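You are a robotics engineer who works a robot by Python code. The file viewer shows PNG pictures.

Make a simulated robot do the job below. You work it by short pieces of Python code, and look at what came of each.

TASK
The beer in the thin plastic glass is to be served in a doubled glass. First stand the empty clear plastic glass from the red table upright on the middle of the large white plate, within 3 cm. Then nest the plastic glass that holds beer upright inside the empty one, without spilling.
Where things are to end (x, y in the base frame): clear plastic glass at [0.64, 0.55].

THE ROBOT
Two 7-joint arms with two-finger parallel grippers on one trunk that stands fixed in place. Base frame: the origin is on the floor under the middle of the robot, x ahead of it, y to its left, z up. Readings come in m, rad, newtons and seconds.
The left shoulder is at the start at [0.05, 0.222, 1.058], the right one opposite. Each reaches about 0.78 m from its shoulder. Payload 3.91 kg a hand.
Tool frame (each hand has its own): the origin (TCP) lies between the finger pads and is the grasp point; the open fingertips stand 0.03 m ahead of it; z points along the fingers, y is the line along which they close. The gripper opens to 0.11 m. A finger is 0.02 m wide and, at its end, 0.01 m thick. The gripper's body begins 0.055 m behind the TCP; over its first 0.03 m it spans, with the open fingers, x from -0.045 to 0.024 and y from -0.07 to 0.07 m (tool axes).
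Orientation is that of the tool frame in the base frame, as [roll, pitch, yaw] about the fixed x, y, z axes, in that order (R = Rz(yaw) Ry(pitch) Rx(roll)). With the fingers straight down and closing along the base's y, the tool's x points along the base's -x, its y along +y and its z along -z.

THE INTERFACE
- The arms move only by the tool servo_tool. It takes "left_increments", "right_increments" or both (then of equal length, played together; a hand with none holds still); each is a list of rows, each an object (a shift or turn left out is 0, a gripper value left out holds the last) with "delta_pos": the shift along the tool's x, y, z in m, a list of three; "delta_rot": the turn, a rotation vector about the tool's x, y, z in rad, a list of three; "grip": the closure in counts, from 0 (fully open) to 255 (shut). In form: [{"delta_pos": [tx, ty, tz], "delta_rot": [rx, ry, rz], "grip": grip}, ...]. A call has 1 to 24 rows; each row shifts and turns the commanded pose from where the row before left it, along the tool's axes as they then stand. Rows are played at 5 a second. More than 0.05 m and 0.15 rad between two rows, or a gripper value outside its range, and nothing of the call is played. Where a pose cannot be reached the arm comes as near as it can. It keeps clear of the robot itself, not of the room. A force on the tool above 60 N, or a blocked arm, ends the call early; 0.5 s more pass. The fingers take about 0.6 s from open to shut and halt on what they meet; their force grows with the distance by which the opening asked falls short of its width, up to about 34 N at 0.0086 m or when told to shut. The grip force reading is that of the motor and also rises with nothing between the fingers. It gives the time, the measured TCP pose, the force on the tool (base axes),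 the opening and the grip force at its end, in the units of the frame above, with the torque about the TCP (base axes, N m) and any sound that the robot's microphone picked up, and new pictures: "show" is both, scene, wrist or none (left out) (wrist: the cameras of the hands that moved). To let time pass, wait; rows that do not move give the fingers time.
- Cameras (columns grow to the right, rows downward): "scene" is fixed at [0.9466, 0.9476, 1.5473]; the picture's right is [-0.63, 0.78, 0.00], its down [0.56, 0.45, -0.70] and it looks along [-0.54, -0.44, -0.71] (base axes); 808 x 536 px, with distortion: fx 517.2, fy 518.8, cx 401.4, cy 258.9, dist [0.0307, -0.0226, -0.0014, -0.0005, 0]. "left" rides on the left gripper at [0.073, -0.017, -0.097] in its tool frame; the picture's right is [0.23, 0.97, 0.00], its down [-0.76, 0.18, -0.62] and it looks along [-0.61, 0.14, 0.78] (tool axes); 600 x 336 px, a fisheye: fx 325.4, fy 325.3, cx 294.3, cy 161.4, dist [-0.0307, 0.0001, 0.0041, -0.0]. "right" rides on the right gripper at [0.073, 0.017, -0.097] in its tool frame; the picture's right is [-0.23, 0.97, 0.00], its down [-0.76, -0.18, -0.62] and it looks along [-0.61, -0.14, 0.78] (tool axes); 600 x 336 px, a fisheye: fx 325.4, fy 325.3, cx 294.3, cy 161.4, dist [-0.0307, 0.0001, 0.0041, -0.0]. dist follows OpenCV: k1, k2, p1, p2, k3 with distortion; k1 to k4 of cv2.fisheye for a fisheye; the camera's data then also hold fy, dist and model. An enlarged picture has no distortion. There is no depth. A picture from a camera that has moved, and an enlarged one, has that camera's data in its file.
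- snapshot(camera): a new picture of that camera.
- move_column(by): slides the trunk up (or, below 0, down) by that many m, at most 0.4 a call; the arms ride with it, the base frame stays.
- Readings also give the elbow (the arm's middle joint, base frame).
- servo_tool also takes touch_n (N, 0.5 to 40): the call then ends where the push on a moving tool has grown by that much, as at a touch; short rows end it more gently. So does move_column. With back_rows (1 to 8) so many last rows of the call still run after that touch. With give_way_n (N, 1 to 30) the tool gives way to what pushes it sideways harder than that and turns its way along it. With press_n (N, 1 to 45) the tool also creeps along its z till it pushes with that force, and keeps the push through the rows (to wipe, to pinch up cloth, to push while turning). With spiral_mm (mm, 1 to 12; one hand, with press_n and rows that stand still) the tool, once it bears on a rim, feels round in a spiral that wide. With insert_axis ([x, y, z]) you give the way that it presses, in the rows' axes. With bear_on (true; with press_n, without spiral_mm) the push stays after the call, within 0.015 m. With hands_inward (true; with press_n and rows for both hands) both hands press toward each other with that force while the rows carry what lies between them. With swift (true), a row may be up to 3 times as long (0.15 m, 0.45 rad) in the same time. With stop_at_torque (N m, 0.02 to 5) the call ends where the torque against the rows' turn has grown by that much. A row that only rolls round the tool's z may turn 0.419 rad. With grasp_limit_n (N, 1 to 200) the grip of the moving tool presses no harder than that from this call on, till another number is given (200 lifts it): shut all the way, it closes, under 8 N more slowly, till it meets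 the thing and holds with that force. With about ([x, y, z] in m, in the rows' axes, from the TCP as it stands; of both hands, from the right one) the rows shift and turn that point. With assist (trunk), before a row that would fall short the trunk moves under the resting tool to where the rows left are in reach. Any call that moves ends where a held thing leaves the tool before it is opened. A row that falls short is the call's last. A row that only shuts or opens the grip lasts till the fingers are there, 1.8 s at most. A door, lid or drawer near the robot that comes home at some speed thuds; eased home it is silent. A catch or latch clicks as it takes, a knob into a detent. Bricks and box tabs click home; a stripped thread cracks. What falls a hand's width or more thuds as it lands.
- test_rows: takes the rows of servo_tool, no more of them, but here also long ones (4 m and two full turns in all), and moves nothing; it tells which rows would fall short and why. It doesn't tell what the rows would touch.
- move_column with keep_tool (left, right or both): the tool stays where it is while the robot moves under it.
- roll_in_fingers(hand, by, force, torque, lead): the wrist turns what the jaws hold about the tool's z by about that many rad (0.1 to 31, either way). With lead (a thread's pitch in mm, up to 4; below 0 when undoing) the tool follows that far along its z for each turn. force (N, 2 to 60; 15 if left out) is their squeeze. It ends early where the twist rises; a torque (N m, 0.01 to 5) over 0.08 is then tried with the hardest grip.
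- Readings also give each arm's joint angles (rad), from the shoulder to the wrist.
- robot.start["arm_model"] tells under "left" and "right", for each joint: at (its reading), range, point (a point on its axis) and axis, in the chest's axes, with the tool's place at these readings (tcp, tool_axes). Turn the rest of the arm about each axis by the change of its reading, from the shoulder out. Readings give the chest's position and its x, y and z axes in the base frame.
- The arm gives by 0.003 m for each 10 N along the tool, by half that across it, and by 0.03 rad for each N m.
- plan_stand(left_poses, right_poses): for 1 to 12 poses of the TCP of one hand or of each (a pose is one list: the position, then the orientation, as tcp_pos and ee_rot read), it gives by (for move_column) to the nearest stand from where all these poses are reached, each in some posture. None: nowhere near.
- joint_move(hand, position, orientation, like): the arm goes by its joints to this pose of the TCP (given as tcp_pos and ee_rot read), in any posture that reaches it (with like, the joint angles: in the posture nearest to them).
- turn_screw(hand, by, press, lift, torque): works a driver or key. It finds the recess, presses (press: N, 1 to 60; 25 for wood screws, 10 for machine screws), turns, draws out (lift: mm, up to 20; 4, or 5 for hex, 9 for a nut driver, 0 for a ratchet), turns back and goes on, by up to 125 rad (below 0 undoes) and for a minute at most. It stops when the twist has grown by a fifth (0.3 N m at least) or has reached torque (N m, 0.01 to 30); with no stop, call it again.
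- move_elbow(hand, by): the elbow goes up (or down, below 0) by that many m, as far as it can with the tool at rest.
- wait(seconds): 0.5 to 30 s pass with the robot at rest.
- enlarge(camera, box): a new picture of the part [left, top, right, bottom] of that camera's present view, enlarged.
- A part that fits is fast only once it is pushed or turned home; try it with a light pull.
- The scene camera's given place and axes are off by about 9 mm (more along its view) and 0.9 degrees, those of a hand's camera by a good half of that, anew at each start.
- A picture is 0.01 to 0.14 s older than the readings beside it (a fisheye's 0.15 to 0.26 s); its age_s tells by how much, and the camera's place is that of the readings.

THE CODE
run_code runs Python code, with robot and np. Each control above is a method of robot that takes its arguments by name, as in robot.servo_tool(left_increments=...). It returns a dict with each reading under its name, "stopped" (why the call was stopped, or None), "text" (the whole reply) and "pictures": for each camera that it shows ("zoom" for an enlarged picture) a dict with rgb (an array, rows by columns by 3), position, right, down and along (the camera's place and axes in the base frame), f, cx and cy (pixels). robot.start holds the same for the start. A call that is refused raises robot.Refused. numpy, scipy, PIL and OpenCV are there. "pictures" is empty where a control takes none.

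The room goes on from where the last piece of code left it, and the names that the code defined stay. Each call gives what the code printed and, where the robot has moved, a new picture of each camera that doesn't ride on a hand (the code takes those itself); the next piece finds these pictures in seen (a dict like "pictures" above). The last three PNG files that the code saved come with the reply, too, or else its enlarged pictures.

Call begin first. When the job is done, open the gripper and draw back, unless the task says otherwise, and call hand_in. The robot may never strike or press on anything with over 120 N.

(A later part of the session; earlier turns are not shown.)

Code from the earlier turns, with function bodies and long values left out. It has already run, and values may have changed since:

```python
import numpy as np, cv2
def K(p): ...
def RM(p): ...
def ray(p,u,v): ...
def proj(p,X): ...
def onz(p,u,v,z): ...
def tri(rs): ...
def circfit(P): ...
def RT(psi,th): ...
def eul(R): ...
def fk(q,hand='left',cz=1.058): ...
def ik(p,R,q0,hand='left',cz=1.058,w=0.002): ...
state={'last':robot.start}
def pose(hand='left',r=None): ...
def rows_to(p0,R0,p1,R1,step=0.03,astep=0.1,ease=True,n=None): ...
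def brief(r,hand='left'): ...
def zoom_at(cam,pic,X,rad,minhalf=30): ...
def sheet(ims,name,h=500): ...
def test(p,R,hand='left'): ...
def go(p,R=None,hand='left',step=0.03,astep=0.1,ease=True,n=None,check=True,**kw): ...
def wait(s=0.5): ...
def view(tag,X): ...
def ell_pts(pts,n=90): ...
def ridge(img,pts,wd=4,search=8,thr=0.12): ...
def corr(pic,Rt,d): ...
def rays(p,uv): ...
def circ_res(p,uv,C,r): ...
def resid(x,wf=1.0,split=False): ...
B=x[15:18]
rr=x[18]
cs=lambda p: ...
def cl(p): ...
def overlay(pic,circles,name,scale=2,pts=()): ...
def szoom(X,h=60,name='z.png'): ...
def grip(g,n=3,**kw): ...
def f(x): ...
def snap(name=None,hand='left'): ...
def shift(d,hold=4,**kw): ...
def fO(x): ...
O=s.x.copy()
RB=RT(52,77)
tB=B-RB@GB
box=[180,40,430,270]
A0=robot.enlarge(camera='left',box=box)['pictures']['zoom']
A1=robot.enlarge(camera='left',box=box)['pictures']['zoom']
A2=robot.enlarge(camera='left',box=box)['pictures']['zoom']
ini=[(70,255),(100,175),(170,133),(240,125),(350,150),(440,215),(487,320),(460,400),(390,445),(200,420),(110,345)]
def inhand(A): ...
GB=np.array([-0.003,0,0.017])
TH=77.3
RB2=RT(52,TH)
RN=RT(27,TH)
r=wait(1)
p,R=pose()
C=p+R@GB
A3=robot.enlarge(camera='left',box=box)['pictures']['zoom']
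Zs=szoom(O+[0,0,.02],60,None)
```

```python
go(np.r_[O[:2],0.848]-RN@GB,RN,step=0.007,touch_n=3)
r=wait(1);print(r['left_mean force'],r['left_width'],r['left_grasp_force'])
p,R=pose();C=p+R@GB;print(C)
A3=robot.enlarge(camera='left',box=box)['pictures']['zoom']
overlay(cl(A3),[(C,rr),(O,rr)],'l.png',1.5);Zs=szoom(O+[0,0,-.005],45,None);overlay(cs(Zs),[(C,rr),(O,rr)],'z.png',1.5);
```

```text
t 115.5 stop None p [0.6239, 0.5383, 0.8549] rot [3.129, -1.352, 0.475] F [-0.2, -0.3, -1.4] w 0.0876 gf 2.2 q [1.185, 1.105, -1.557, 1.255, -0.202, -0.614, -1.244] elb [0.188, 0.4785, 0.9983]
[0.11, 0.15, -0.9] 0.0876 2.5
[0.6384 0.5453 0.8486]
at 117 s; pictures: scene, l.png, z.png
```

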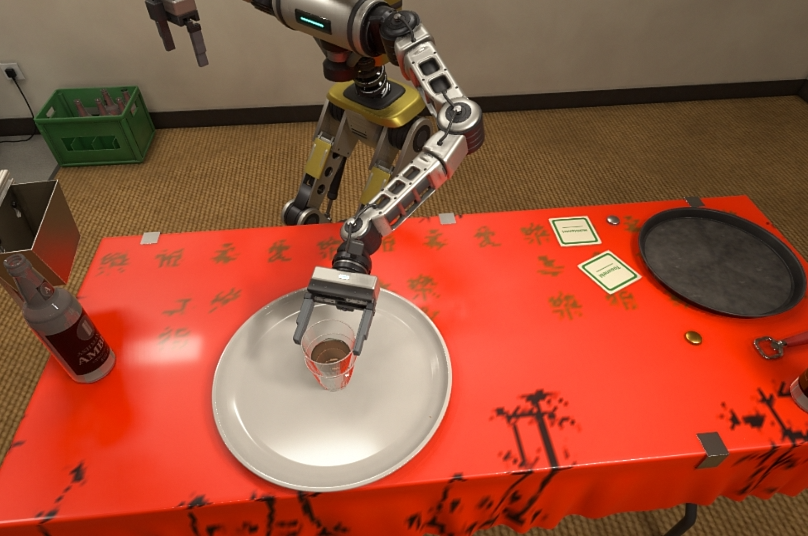

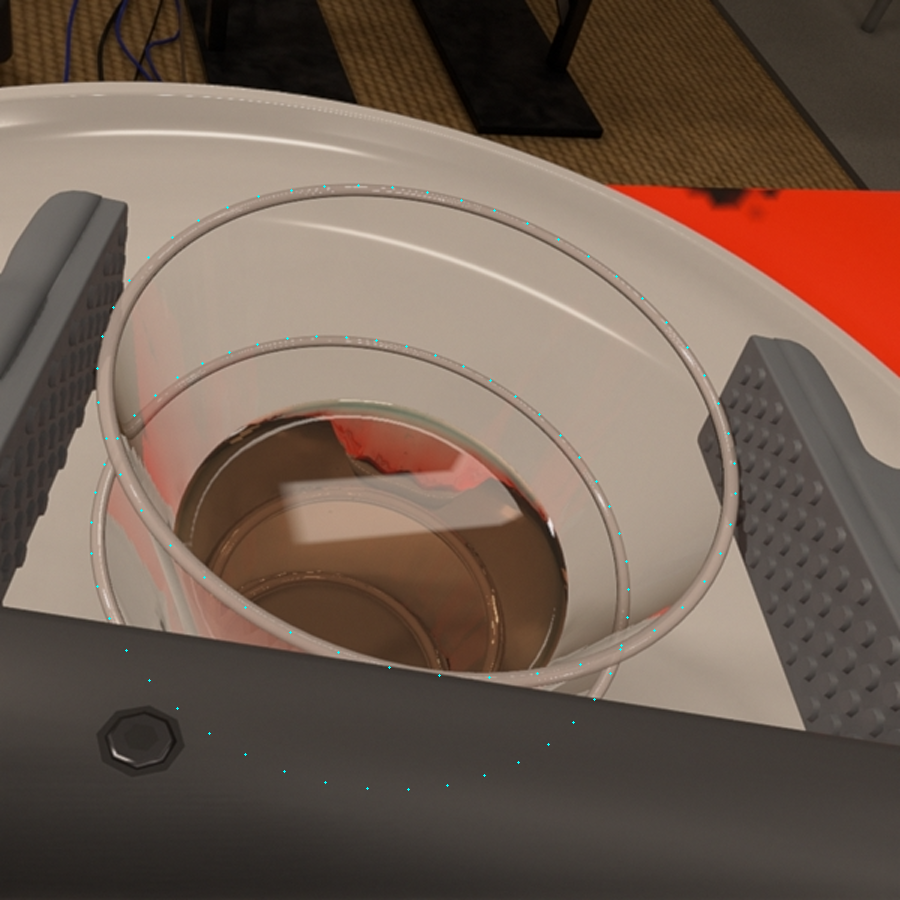

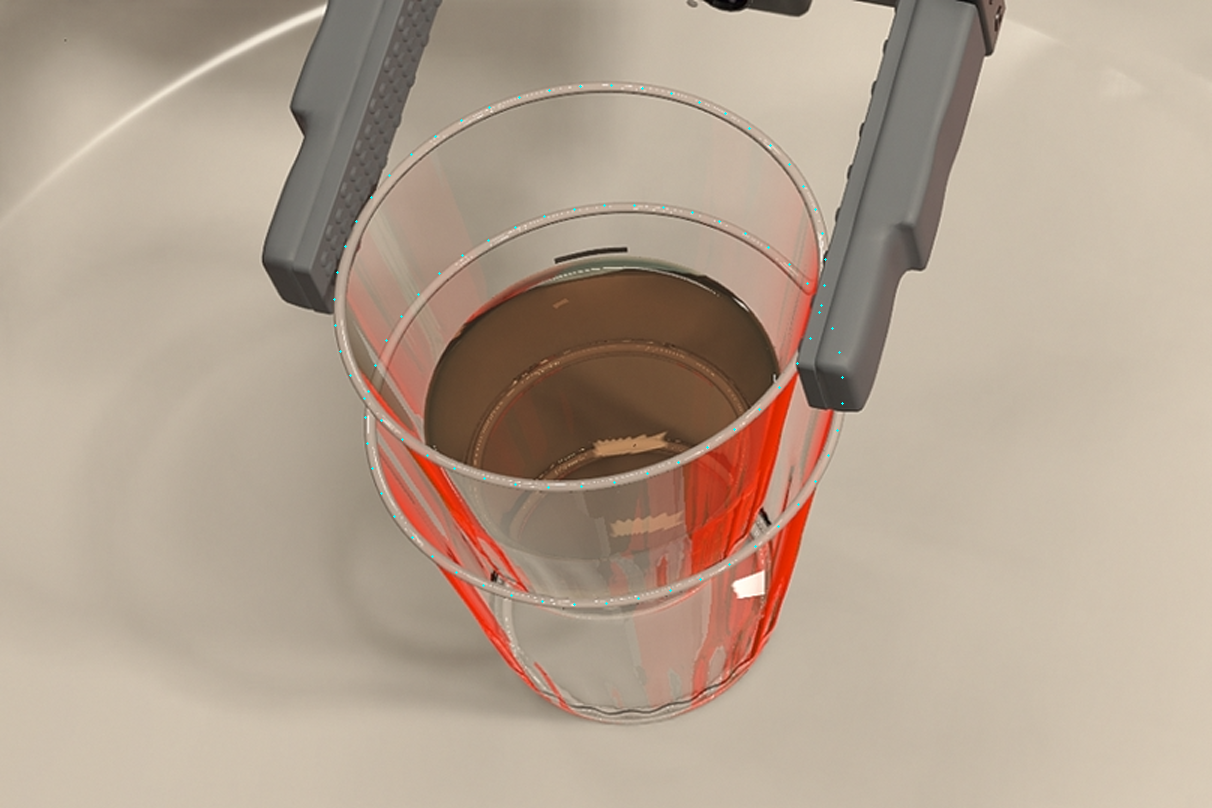

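```python
GE=GB.copy()
p,R=pose()
rows=rows_to(p,R,p+[0.0003,0.0015,-0.014],R,n=8)+[{'delta_pos':[0,0,0]}]*4
r=robot.servo_tool(left_increments=rows,touch_n=3);state['last']=r;p,R=pose();print(p+R@GB,r.get('left_mean force'),r['stopped'])
for i in range(5):
    r=shift([0,0,-0.0015],hold=5)
    if r['left_mean force'][2]>-0.1: break
p,R=pose();C=p+R@GB
A3=robot.enlarge(camera='left',box=box)['pictures']['zoom']
overlay(cl(A3),[(C,rr),(O,rr)],'l.png',1.5);Zs=szoom(O+[0,0,-.005],45,None);overlay(cs(Zs),[(C,rr),(O,rr)],'z.png',1.5);
```

```text
[0.639  0.5481 0.8331] [0.19, -0.08, -0.87] None
rimC [0.6393 0.5474 0.8317] rot [3.131, -1.352, 0.475] meanF [0.31, 0.18, -0.87] T [0.01, -0.02, -0.05] w 0.0876 2.4 None
rimC [0.6386 0.5481 0.831 ] rot [3.131, -1.352, 0.475] meanF [0.07, 0.15, -1.01] T [-0.02, 0.02, -0.01] w 0.0876 2.6 None
rimC [0.6388 0.547  0.8294] rot [3.131, -1.352, 0.475] meanF [0.0, 0.02, -0.8] T [-0.04, 0.03, 0.0] w 0.0876 2.1 None
rimC [0.6397 0.5474 0.8288] rot [3.131, -1.352, 0.474] meanF [0.17, 0.21, -0.86] T [-0.01, 0.03, 0.01] w 0.0876 2.5 None
rimC [0.6408 0.5483 0.8268] rot [3.131, -1.352, 0.475] meanF [-0.1, 0.1, -0.71] T [0.01, -0.03, 0.0] w 0.0876 2.5 None
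at 126 s; pictures: scene, l.png, z.png
```

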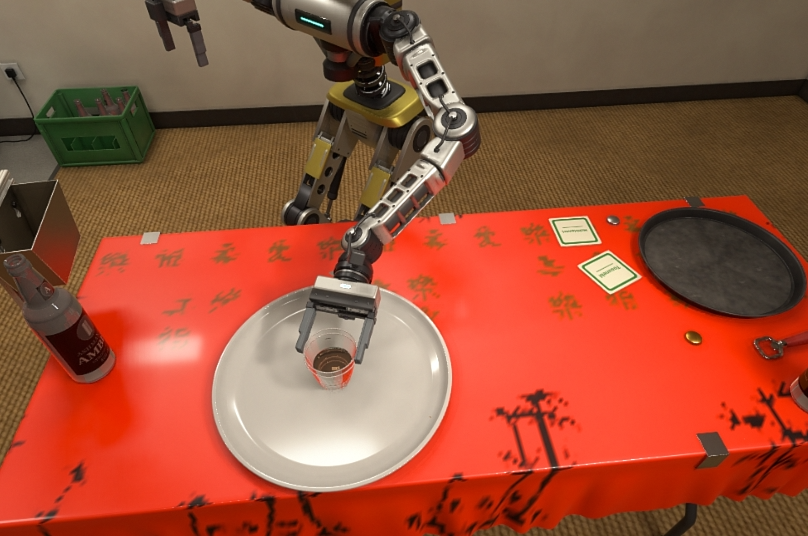

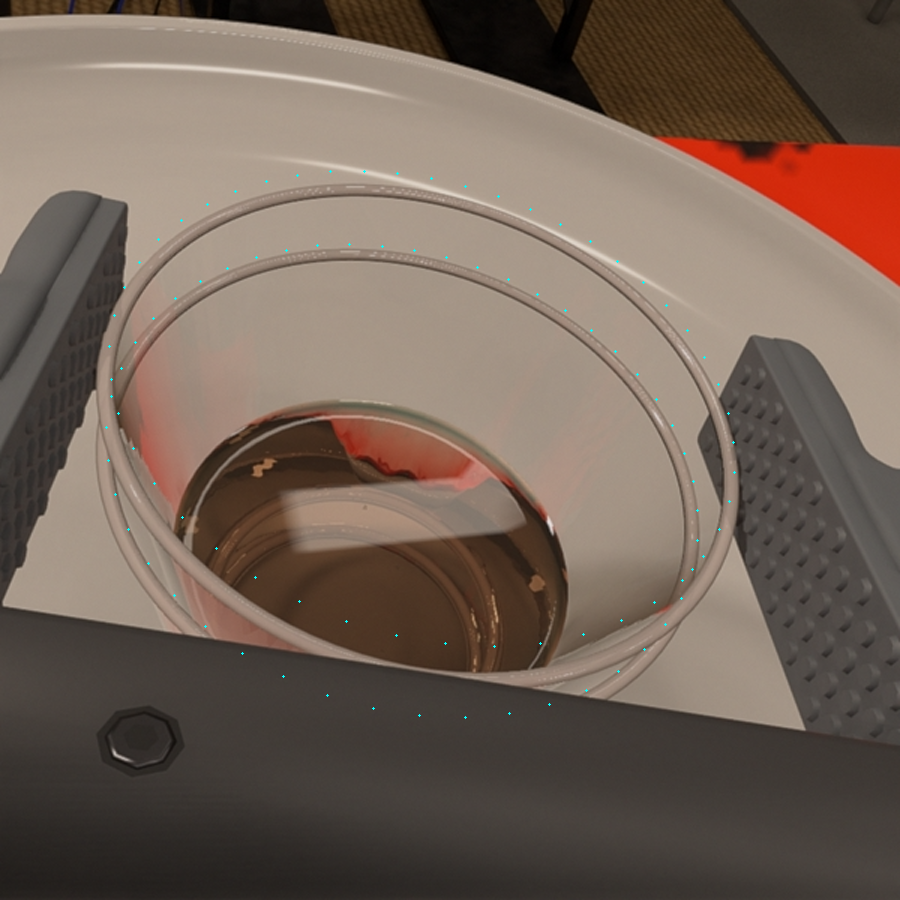

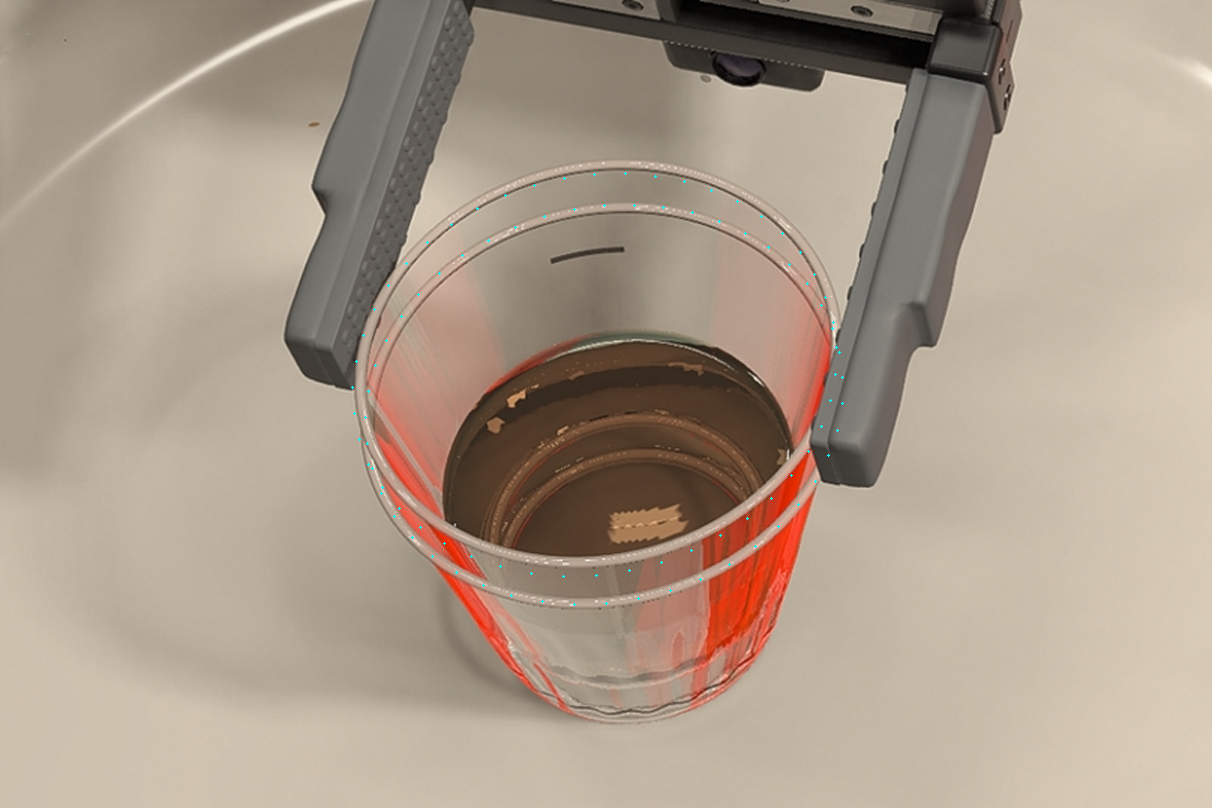

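```python
for i in range(8):
    r=shift([0,0,-0.001],hold=5)
    if r['left_mean force'][2]>-0.2: break
p,R=pose();C=p+R@GB
A3=robot.enlarge(camera='left',box=box)['pictures']['zoom']
overlay(cl(A3),[],'l.png',1.5);Zs=szoom(O+[0,0,-.005],45,None);overlay(cs(Zs),[(O,rr)],'z.png',1.5);
```

```text
rimC [0.6389 0.5474 0.8259] rot [3.131, -1.352, 0.475] meanF [0.22, -0.1, -0.12] T [-0.01, -0.02, 0.0] w 0.0876 2.8 None
at 127 s; pictures: scene, l.png, z.png
```

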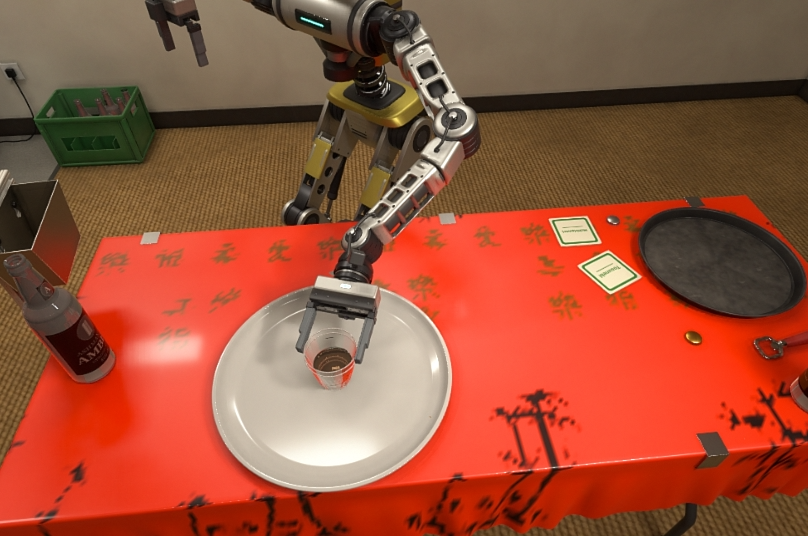

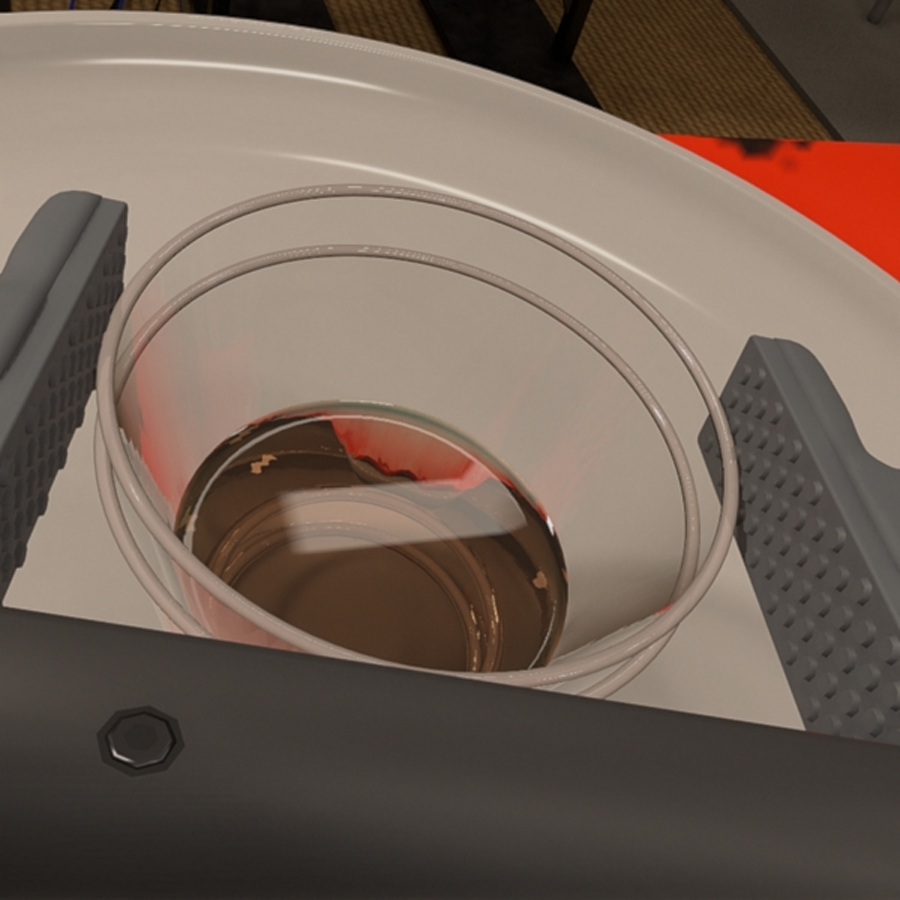

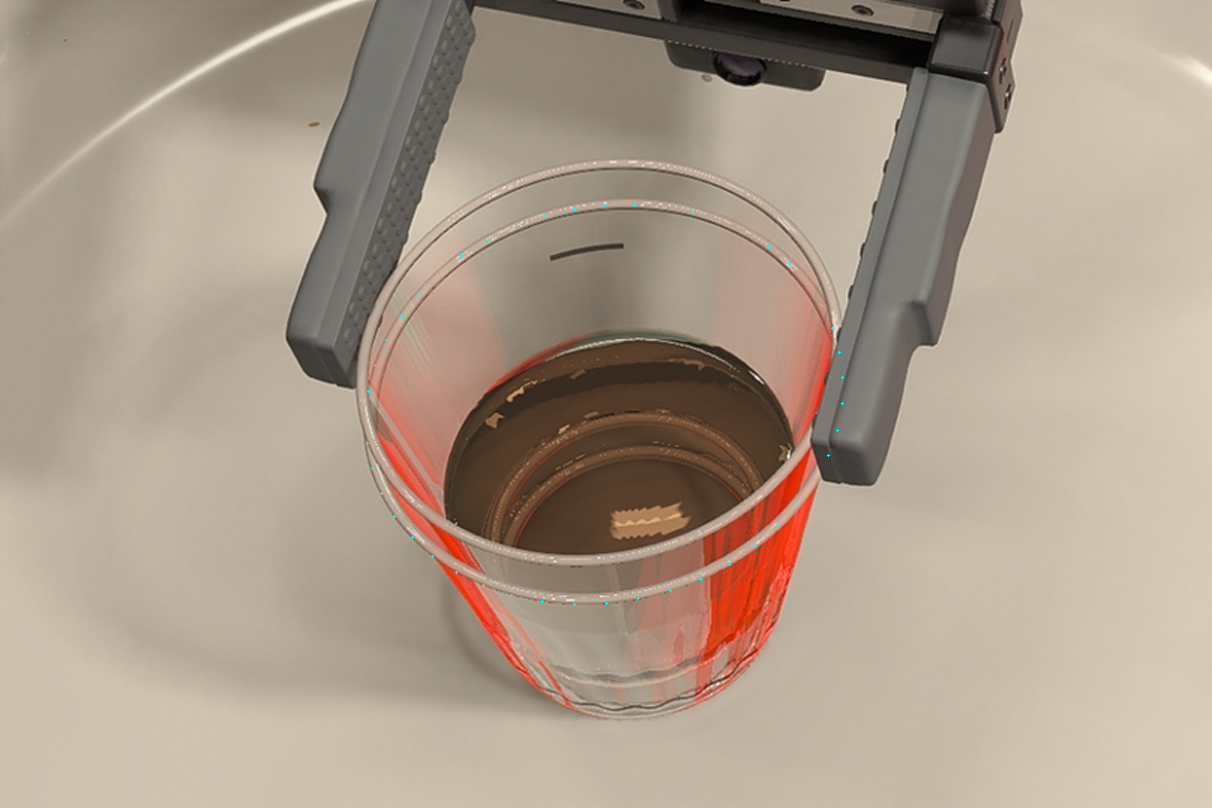

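```python
r=wait(1.5);print(r['left_mean force'])
for i in range(5):
    r=shift([0,0,-0.0006],hold=6)
    if r['left_mean force'][2]>0.7: break
A3=robot.enlarge(camera='left',box=box)['pictures']['zoom']
overlay(cl(A3),[],'l.png',1.5);Zs=szoom(O+[0,0,-.005],45,None);overlay(cs(Zs),[(O,rr)],'z.png',1.5);
```

```text
[0.12, 0.3, 0.35]
rimC [0.6406 0.5465 0.8258] rot [3.134, -1.352, 0.473] meanF [-0.34, -0.03, 0.13] T [0.04, -0.02, 0.01] w 0.0879 3.9 None
rimC [0.6382 0.5479 0.8259] rot [3.125, -1.352, 0.481] meanF [0.73, -0.67, 2.31] T [-0.03, -0.04, 0.0] w 0.0881 4.7 None
at 131 s; pictures: scene, l.png, z.png
```

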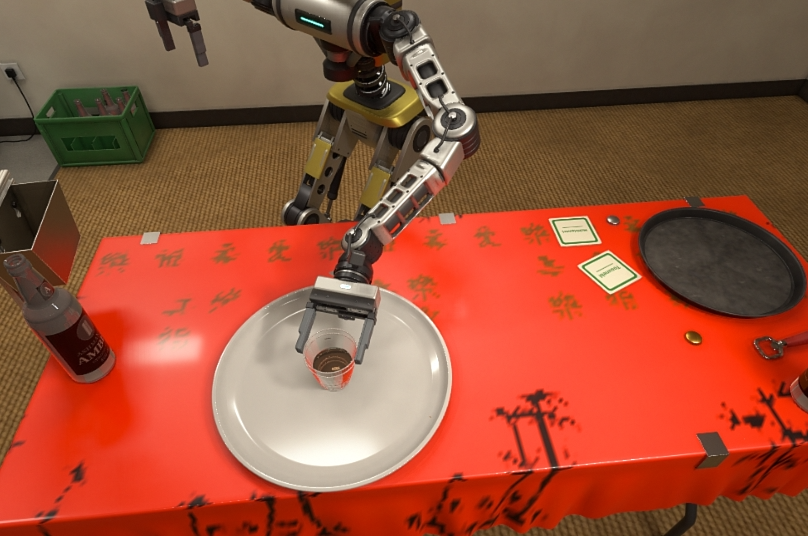

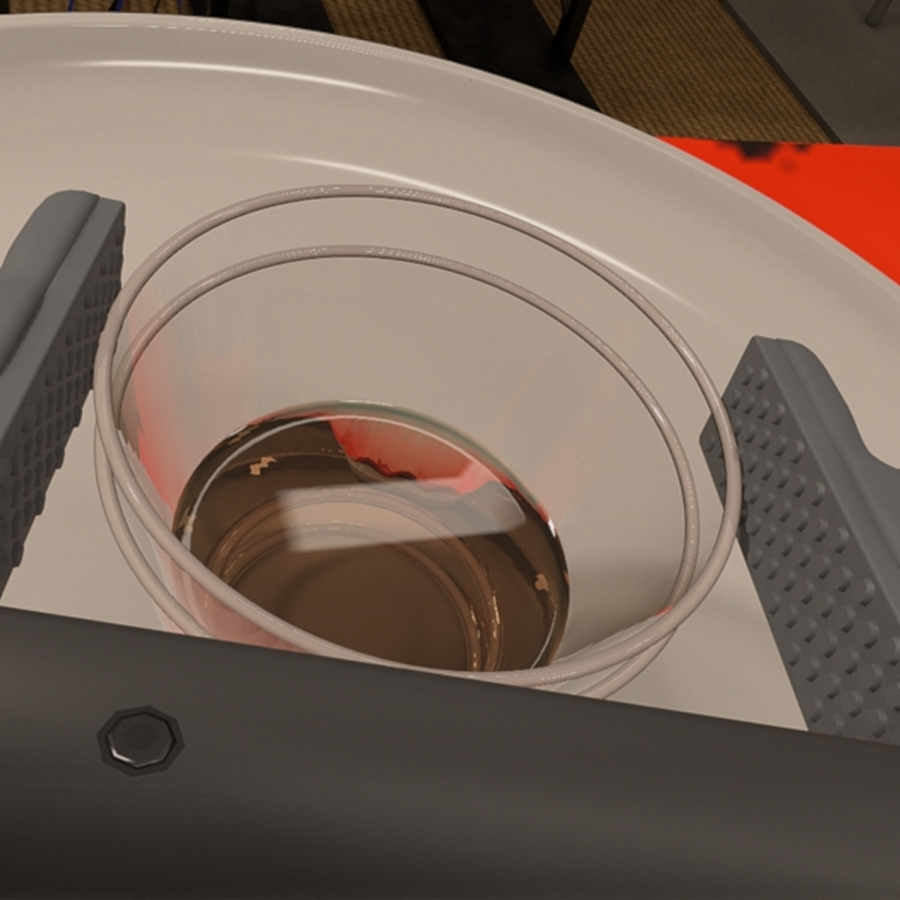

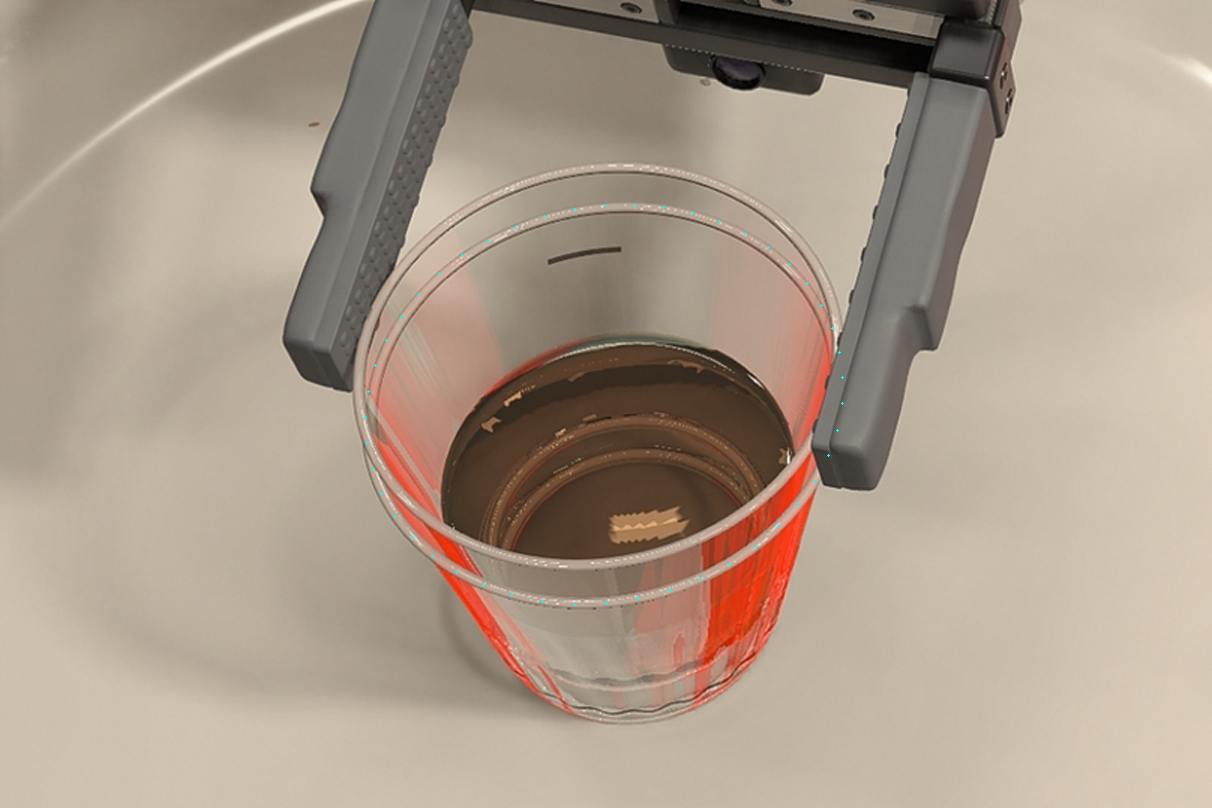

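```python
r=robot.servo_tool(left_increments=[{'grip':g} for g in (48,40,32,22,12,0,0)]);state['last']=r;brief(r);print([x for x in r['text'].split('\n') if 'sound' in x or 'heard' in x])
wait(1)
A3=robot.enlarge(camera='left',box=box)['pictures']['zoom']
overlay(cl(A3),[],'l.png',1.5);Zs=szoom(O+[0,0,-.005],45,None);overlay(cs(Zs),[(O,rr)],'z.png',1.5);
```

```text
t 133.0 stop None p [0.6242, 0.5418, 0.831] rot [3.125, -1.352, 0.481] F [0.4, -0.4, -0.6] w 0.1097 gf 0.0 q [1.126, 1.068, -1.539, 1.194, -0.29, -0.602, -1.155] elb [0.1954, 0.4738, 0.9895]
[]
at 134 s; pictures: scene, l.png, z.png
```

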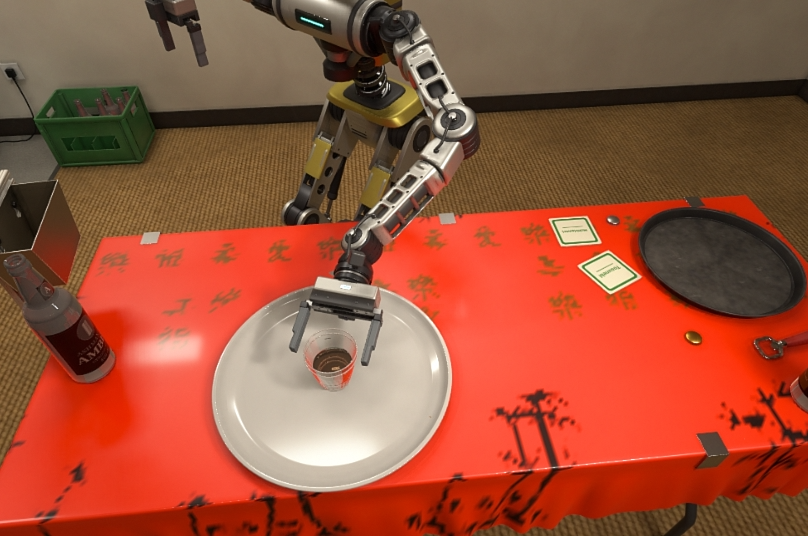

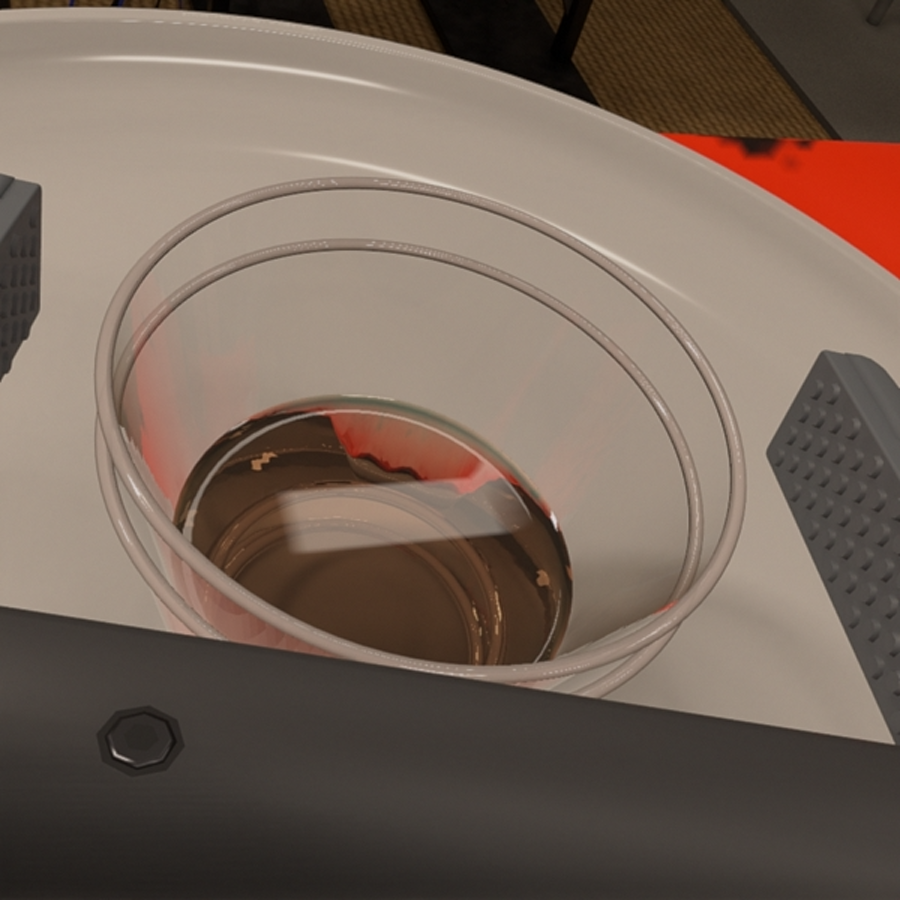

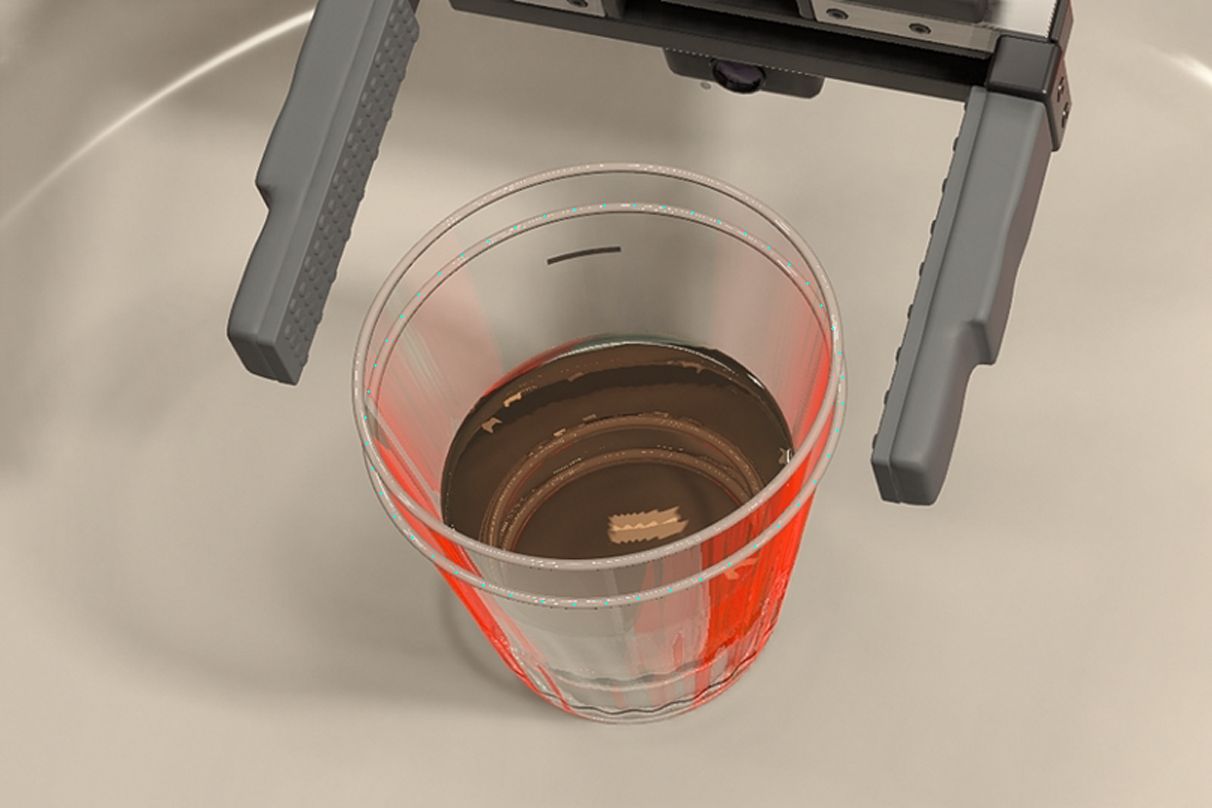

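```python
p,R=pose()
go(p+[-0.005,-0.003,0.07],RN,step=0.012)
go([0.44,0.46,1.02],RT(22,70))
wait(3)
Zs=szoom(O+[0,0,-.005],45,None);overlay(cs(Zs),[(O,rr),(O+[0,0,.012],rr)],'z.png',1.5)
Zw=robot.enlarge(camera='scene',box=[190,260,620,510])['pictures']['zoom'];overlay(cs(Zw),[([.6377,.5479,.7657],.2017)],'w.png',1.5)
print('glass',O[:2],'off target mm',1000*np.linalg.norm(O[:2]-[.64,.55]),'off plate middle mm',1000*np.linalg.norm(O[:2]-[.6377,.5479]))
```

```text
t 136.6 stop None p [0.6188, 0.5374, 0.9016] rot [-3.13, -1.351, 0.46] F [-0.2, -0.4, 0.8] w 0.1097 gf 0.2 q [1.276, 1.171, -1.546, 1.365, -0.045, -0.654, -1.424] elb [0.1793, 0.4875, 1.0176]
t 140.5 stop None p [0.4411, 0.4603, 1.0194] rot [3.133, -1.218, 0.389] F [-0.5, 0.2, 0.4] w 0.1097 gf 0.1 q [1.45, 1.747, -1.321, 2.258, 0.592, -0.99, -1.93] elb [0.0172, 0.5183, 1.0564]
glass [0.6387 0.547 ] off target mm 3.2751282789307017 off plate middle mm 1.314999005189575
at 144 s; pictures: scene, z.png, w.png
```

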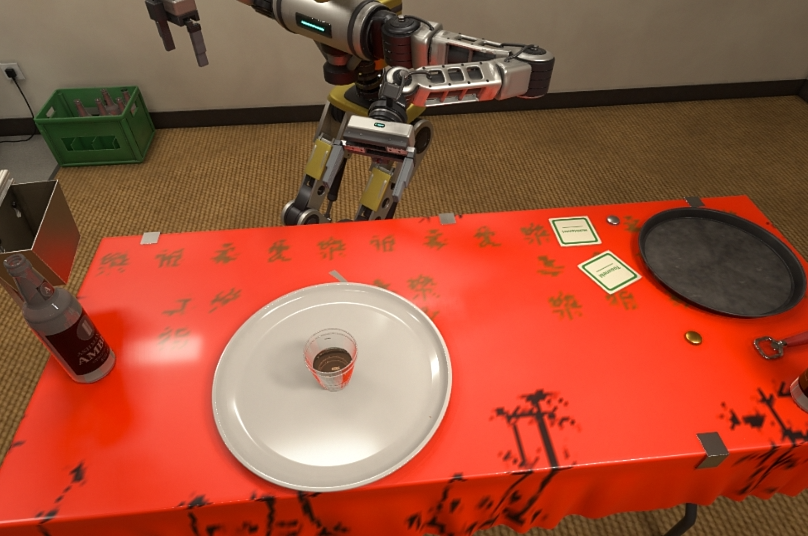

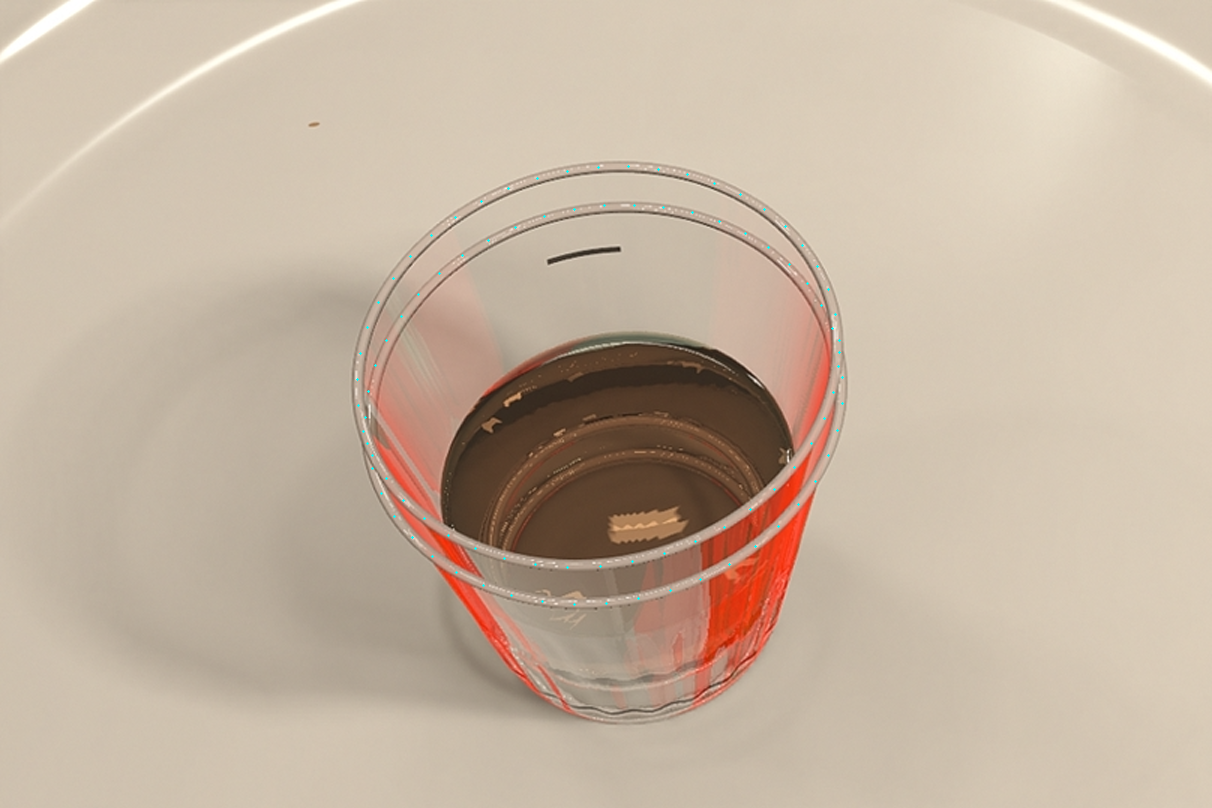

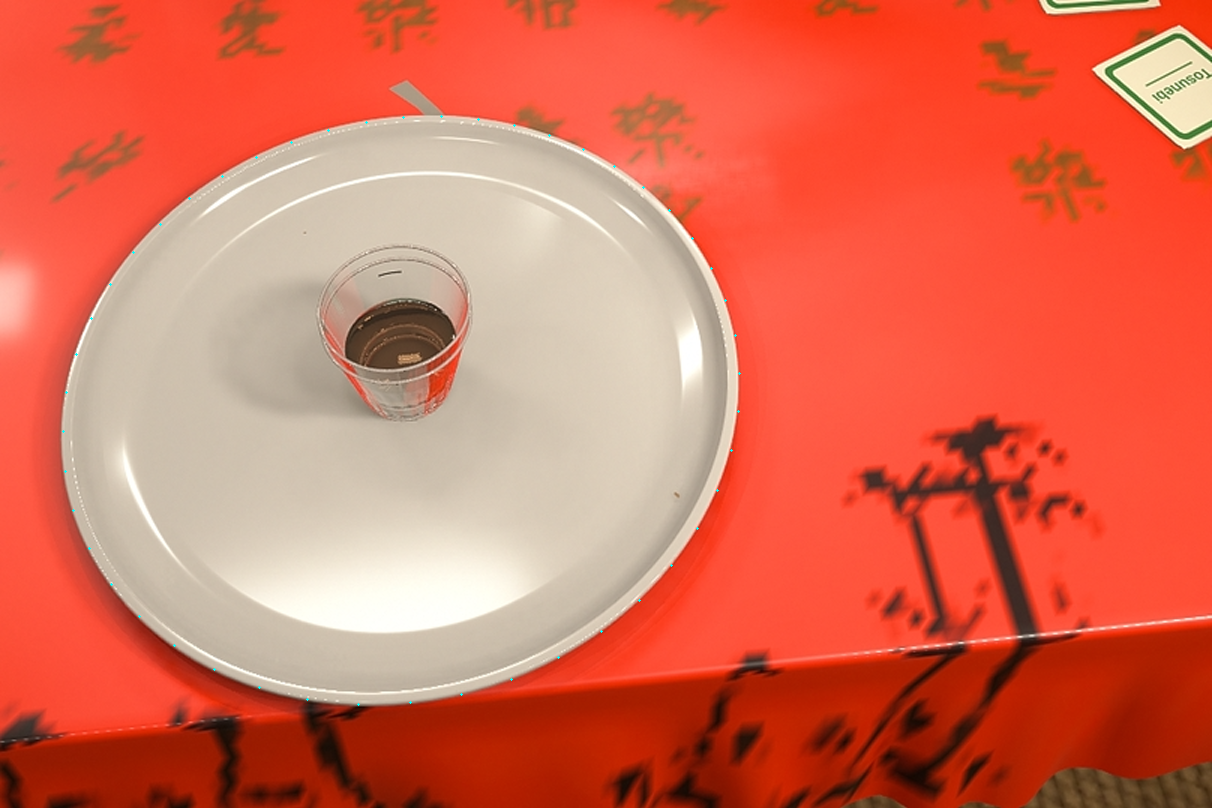

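Request:
hand_in()

```text
Handed in.
```

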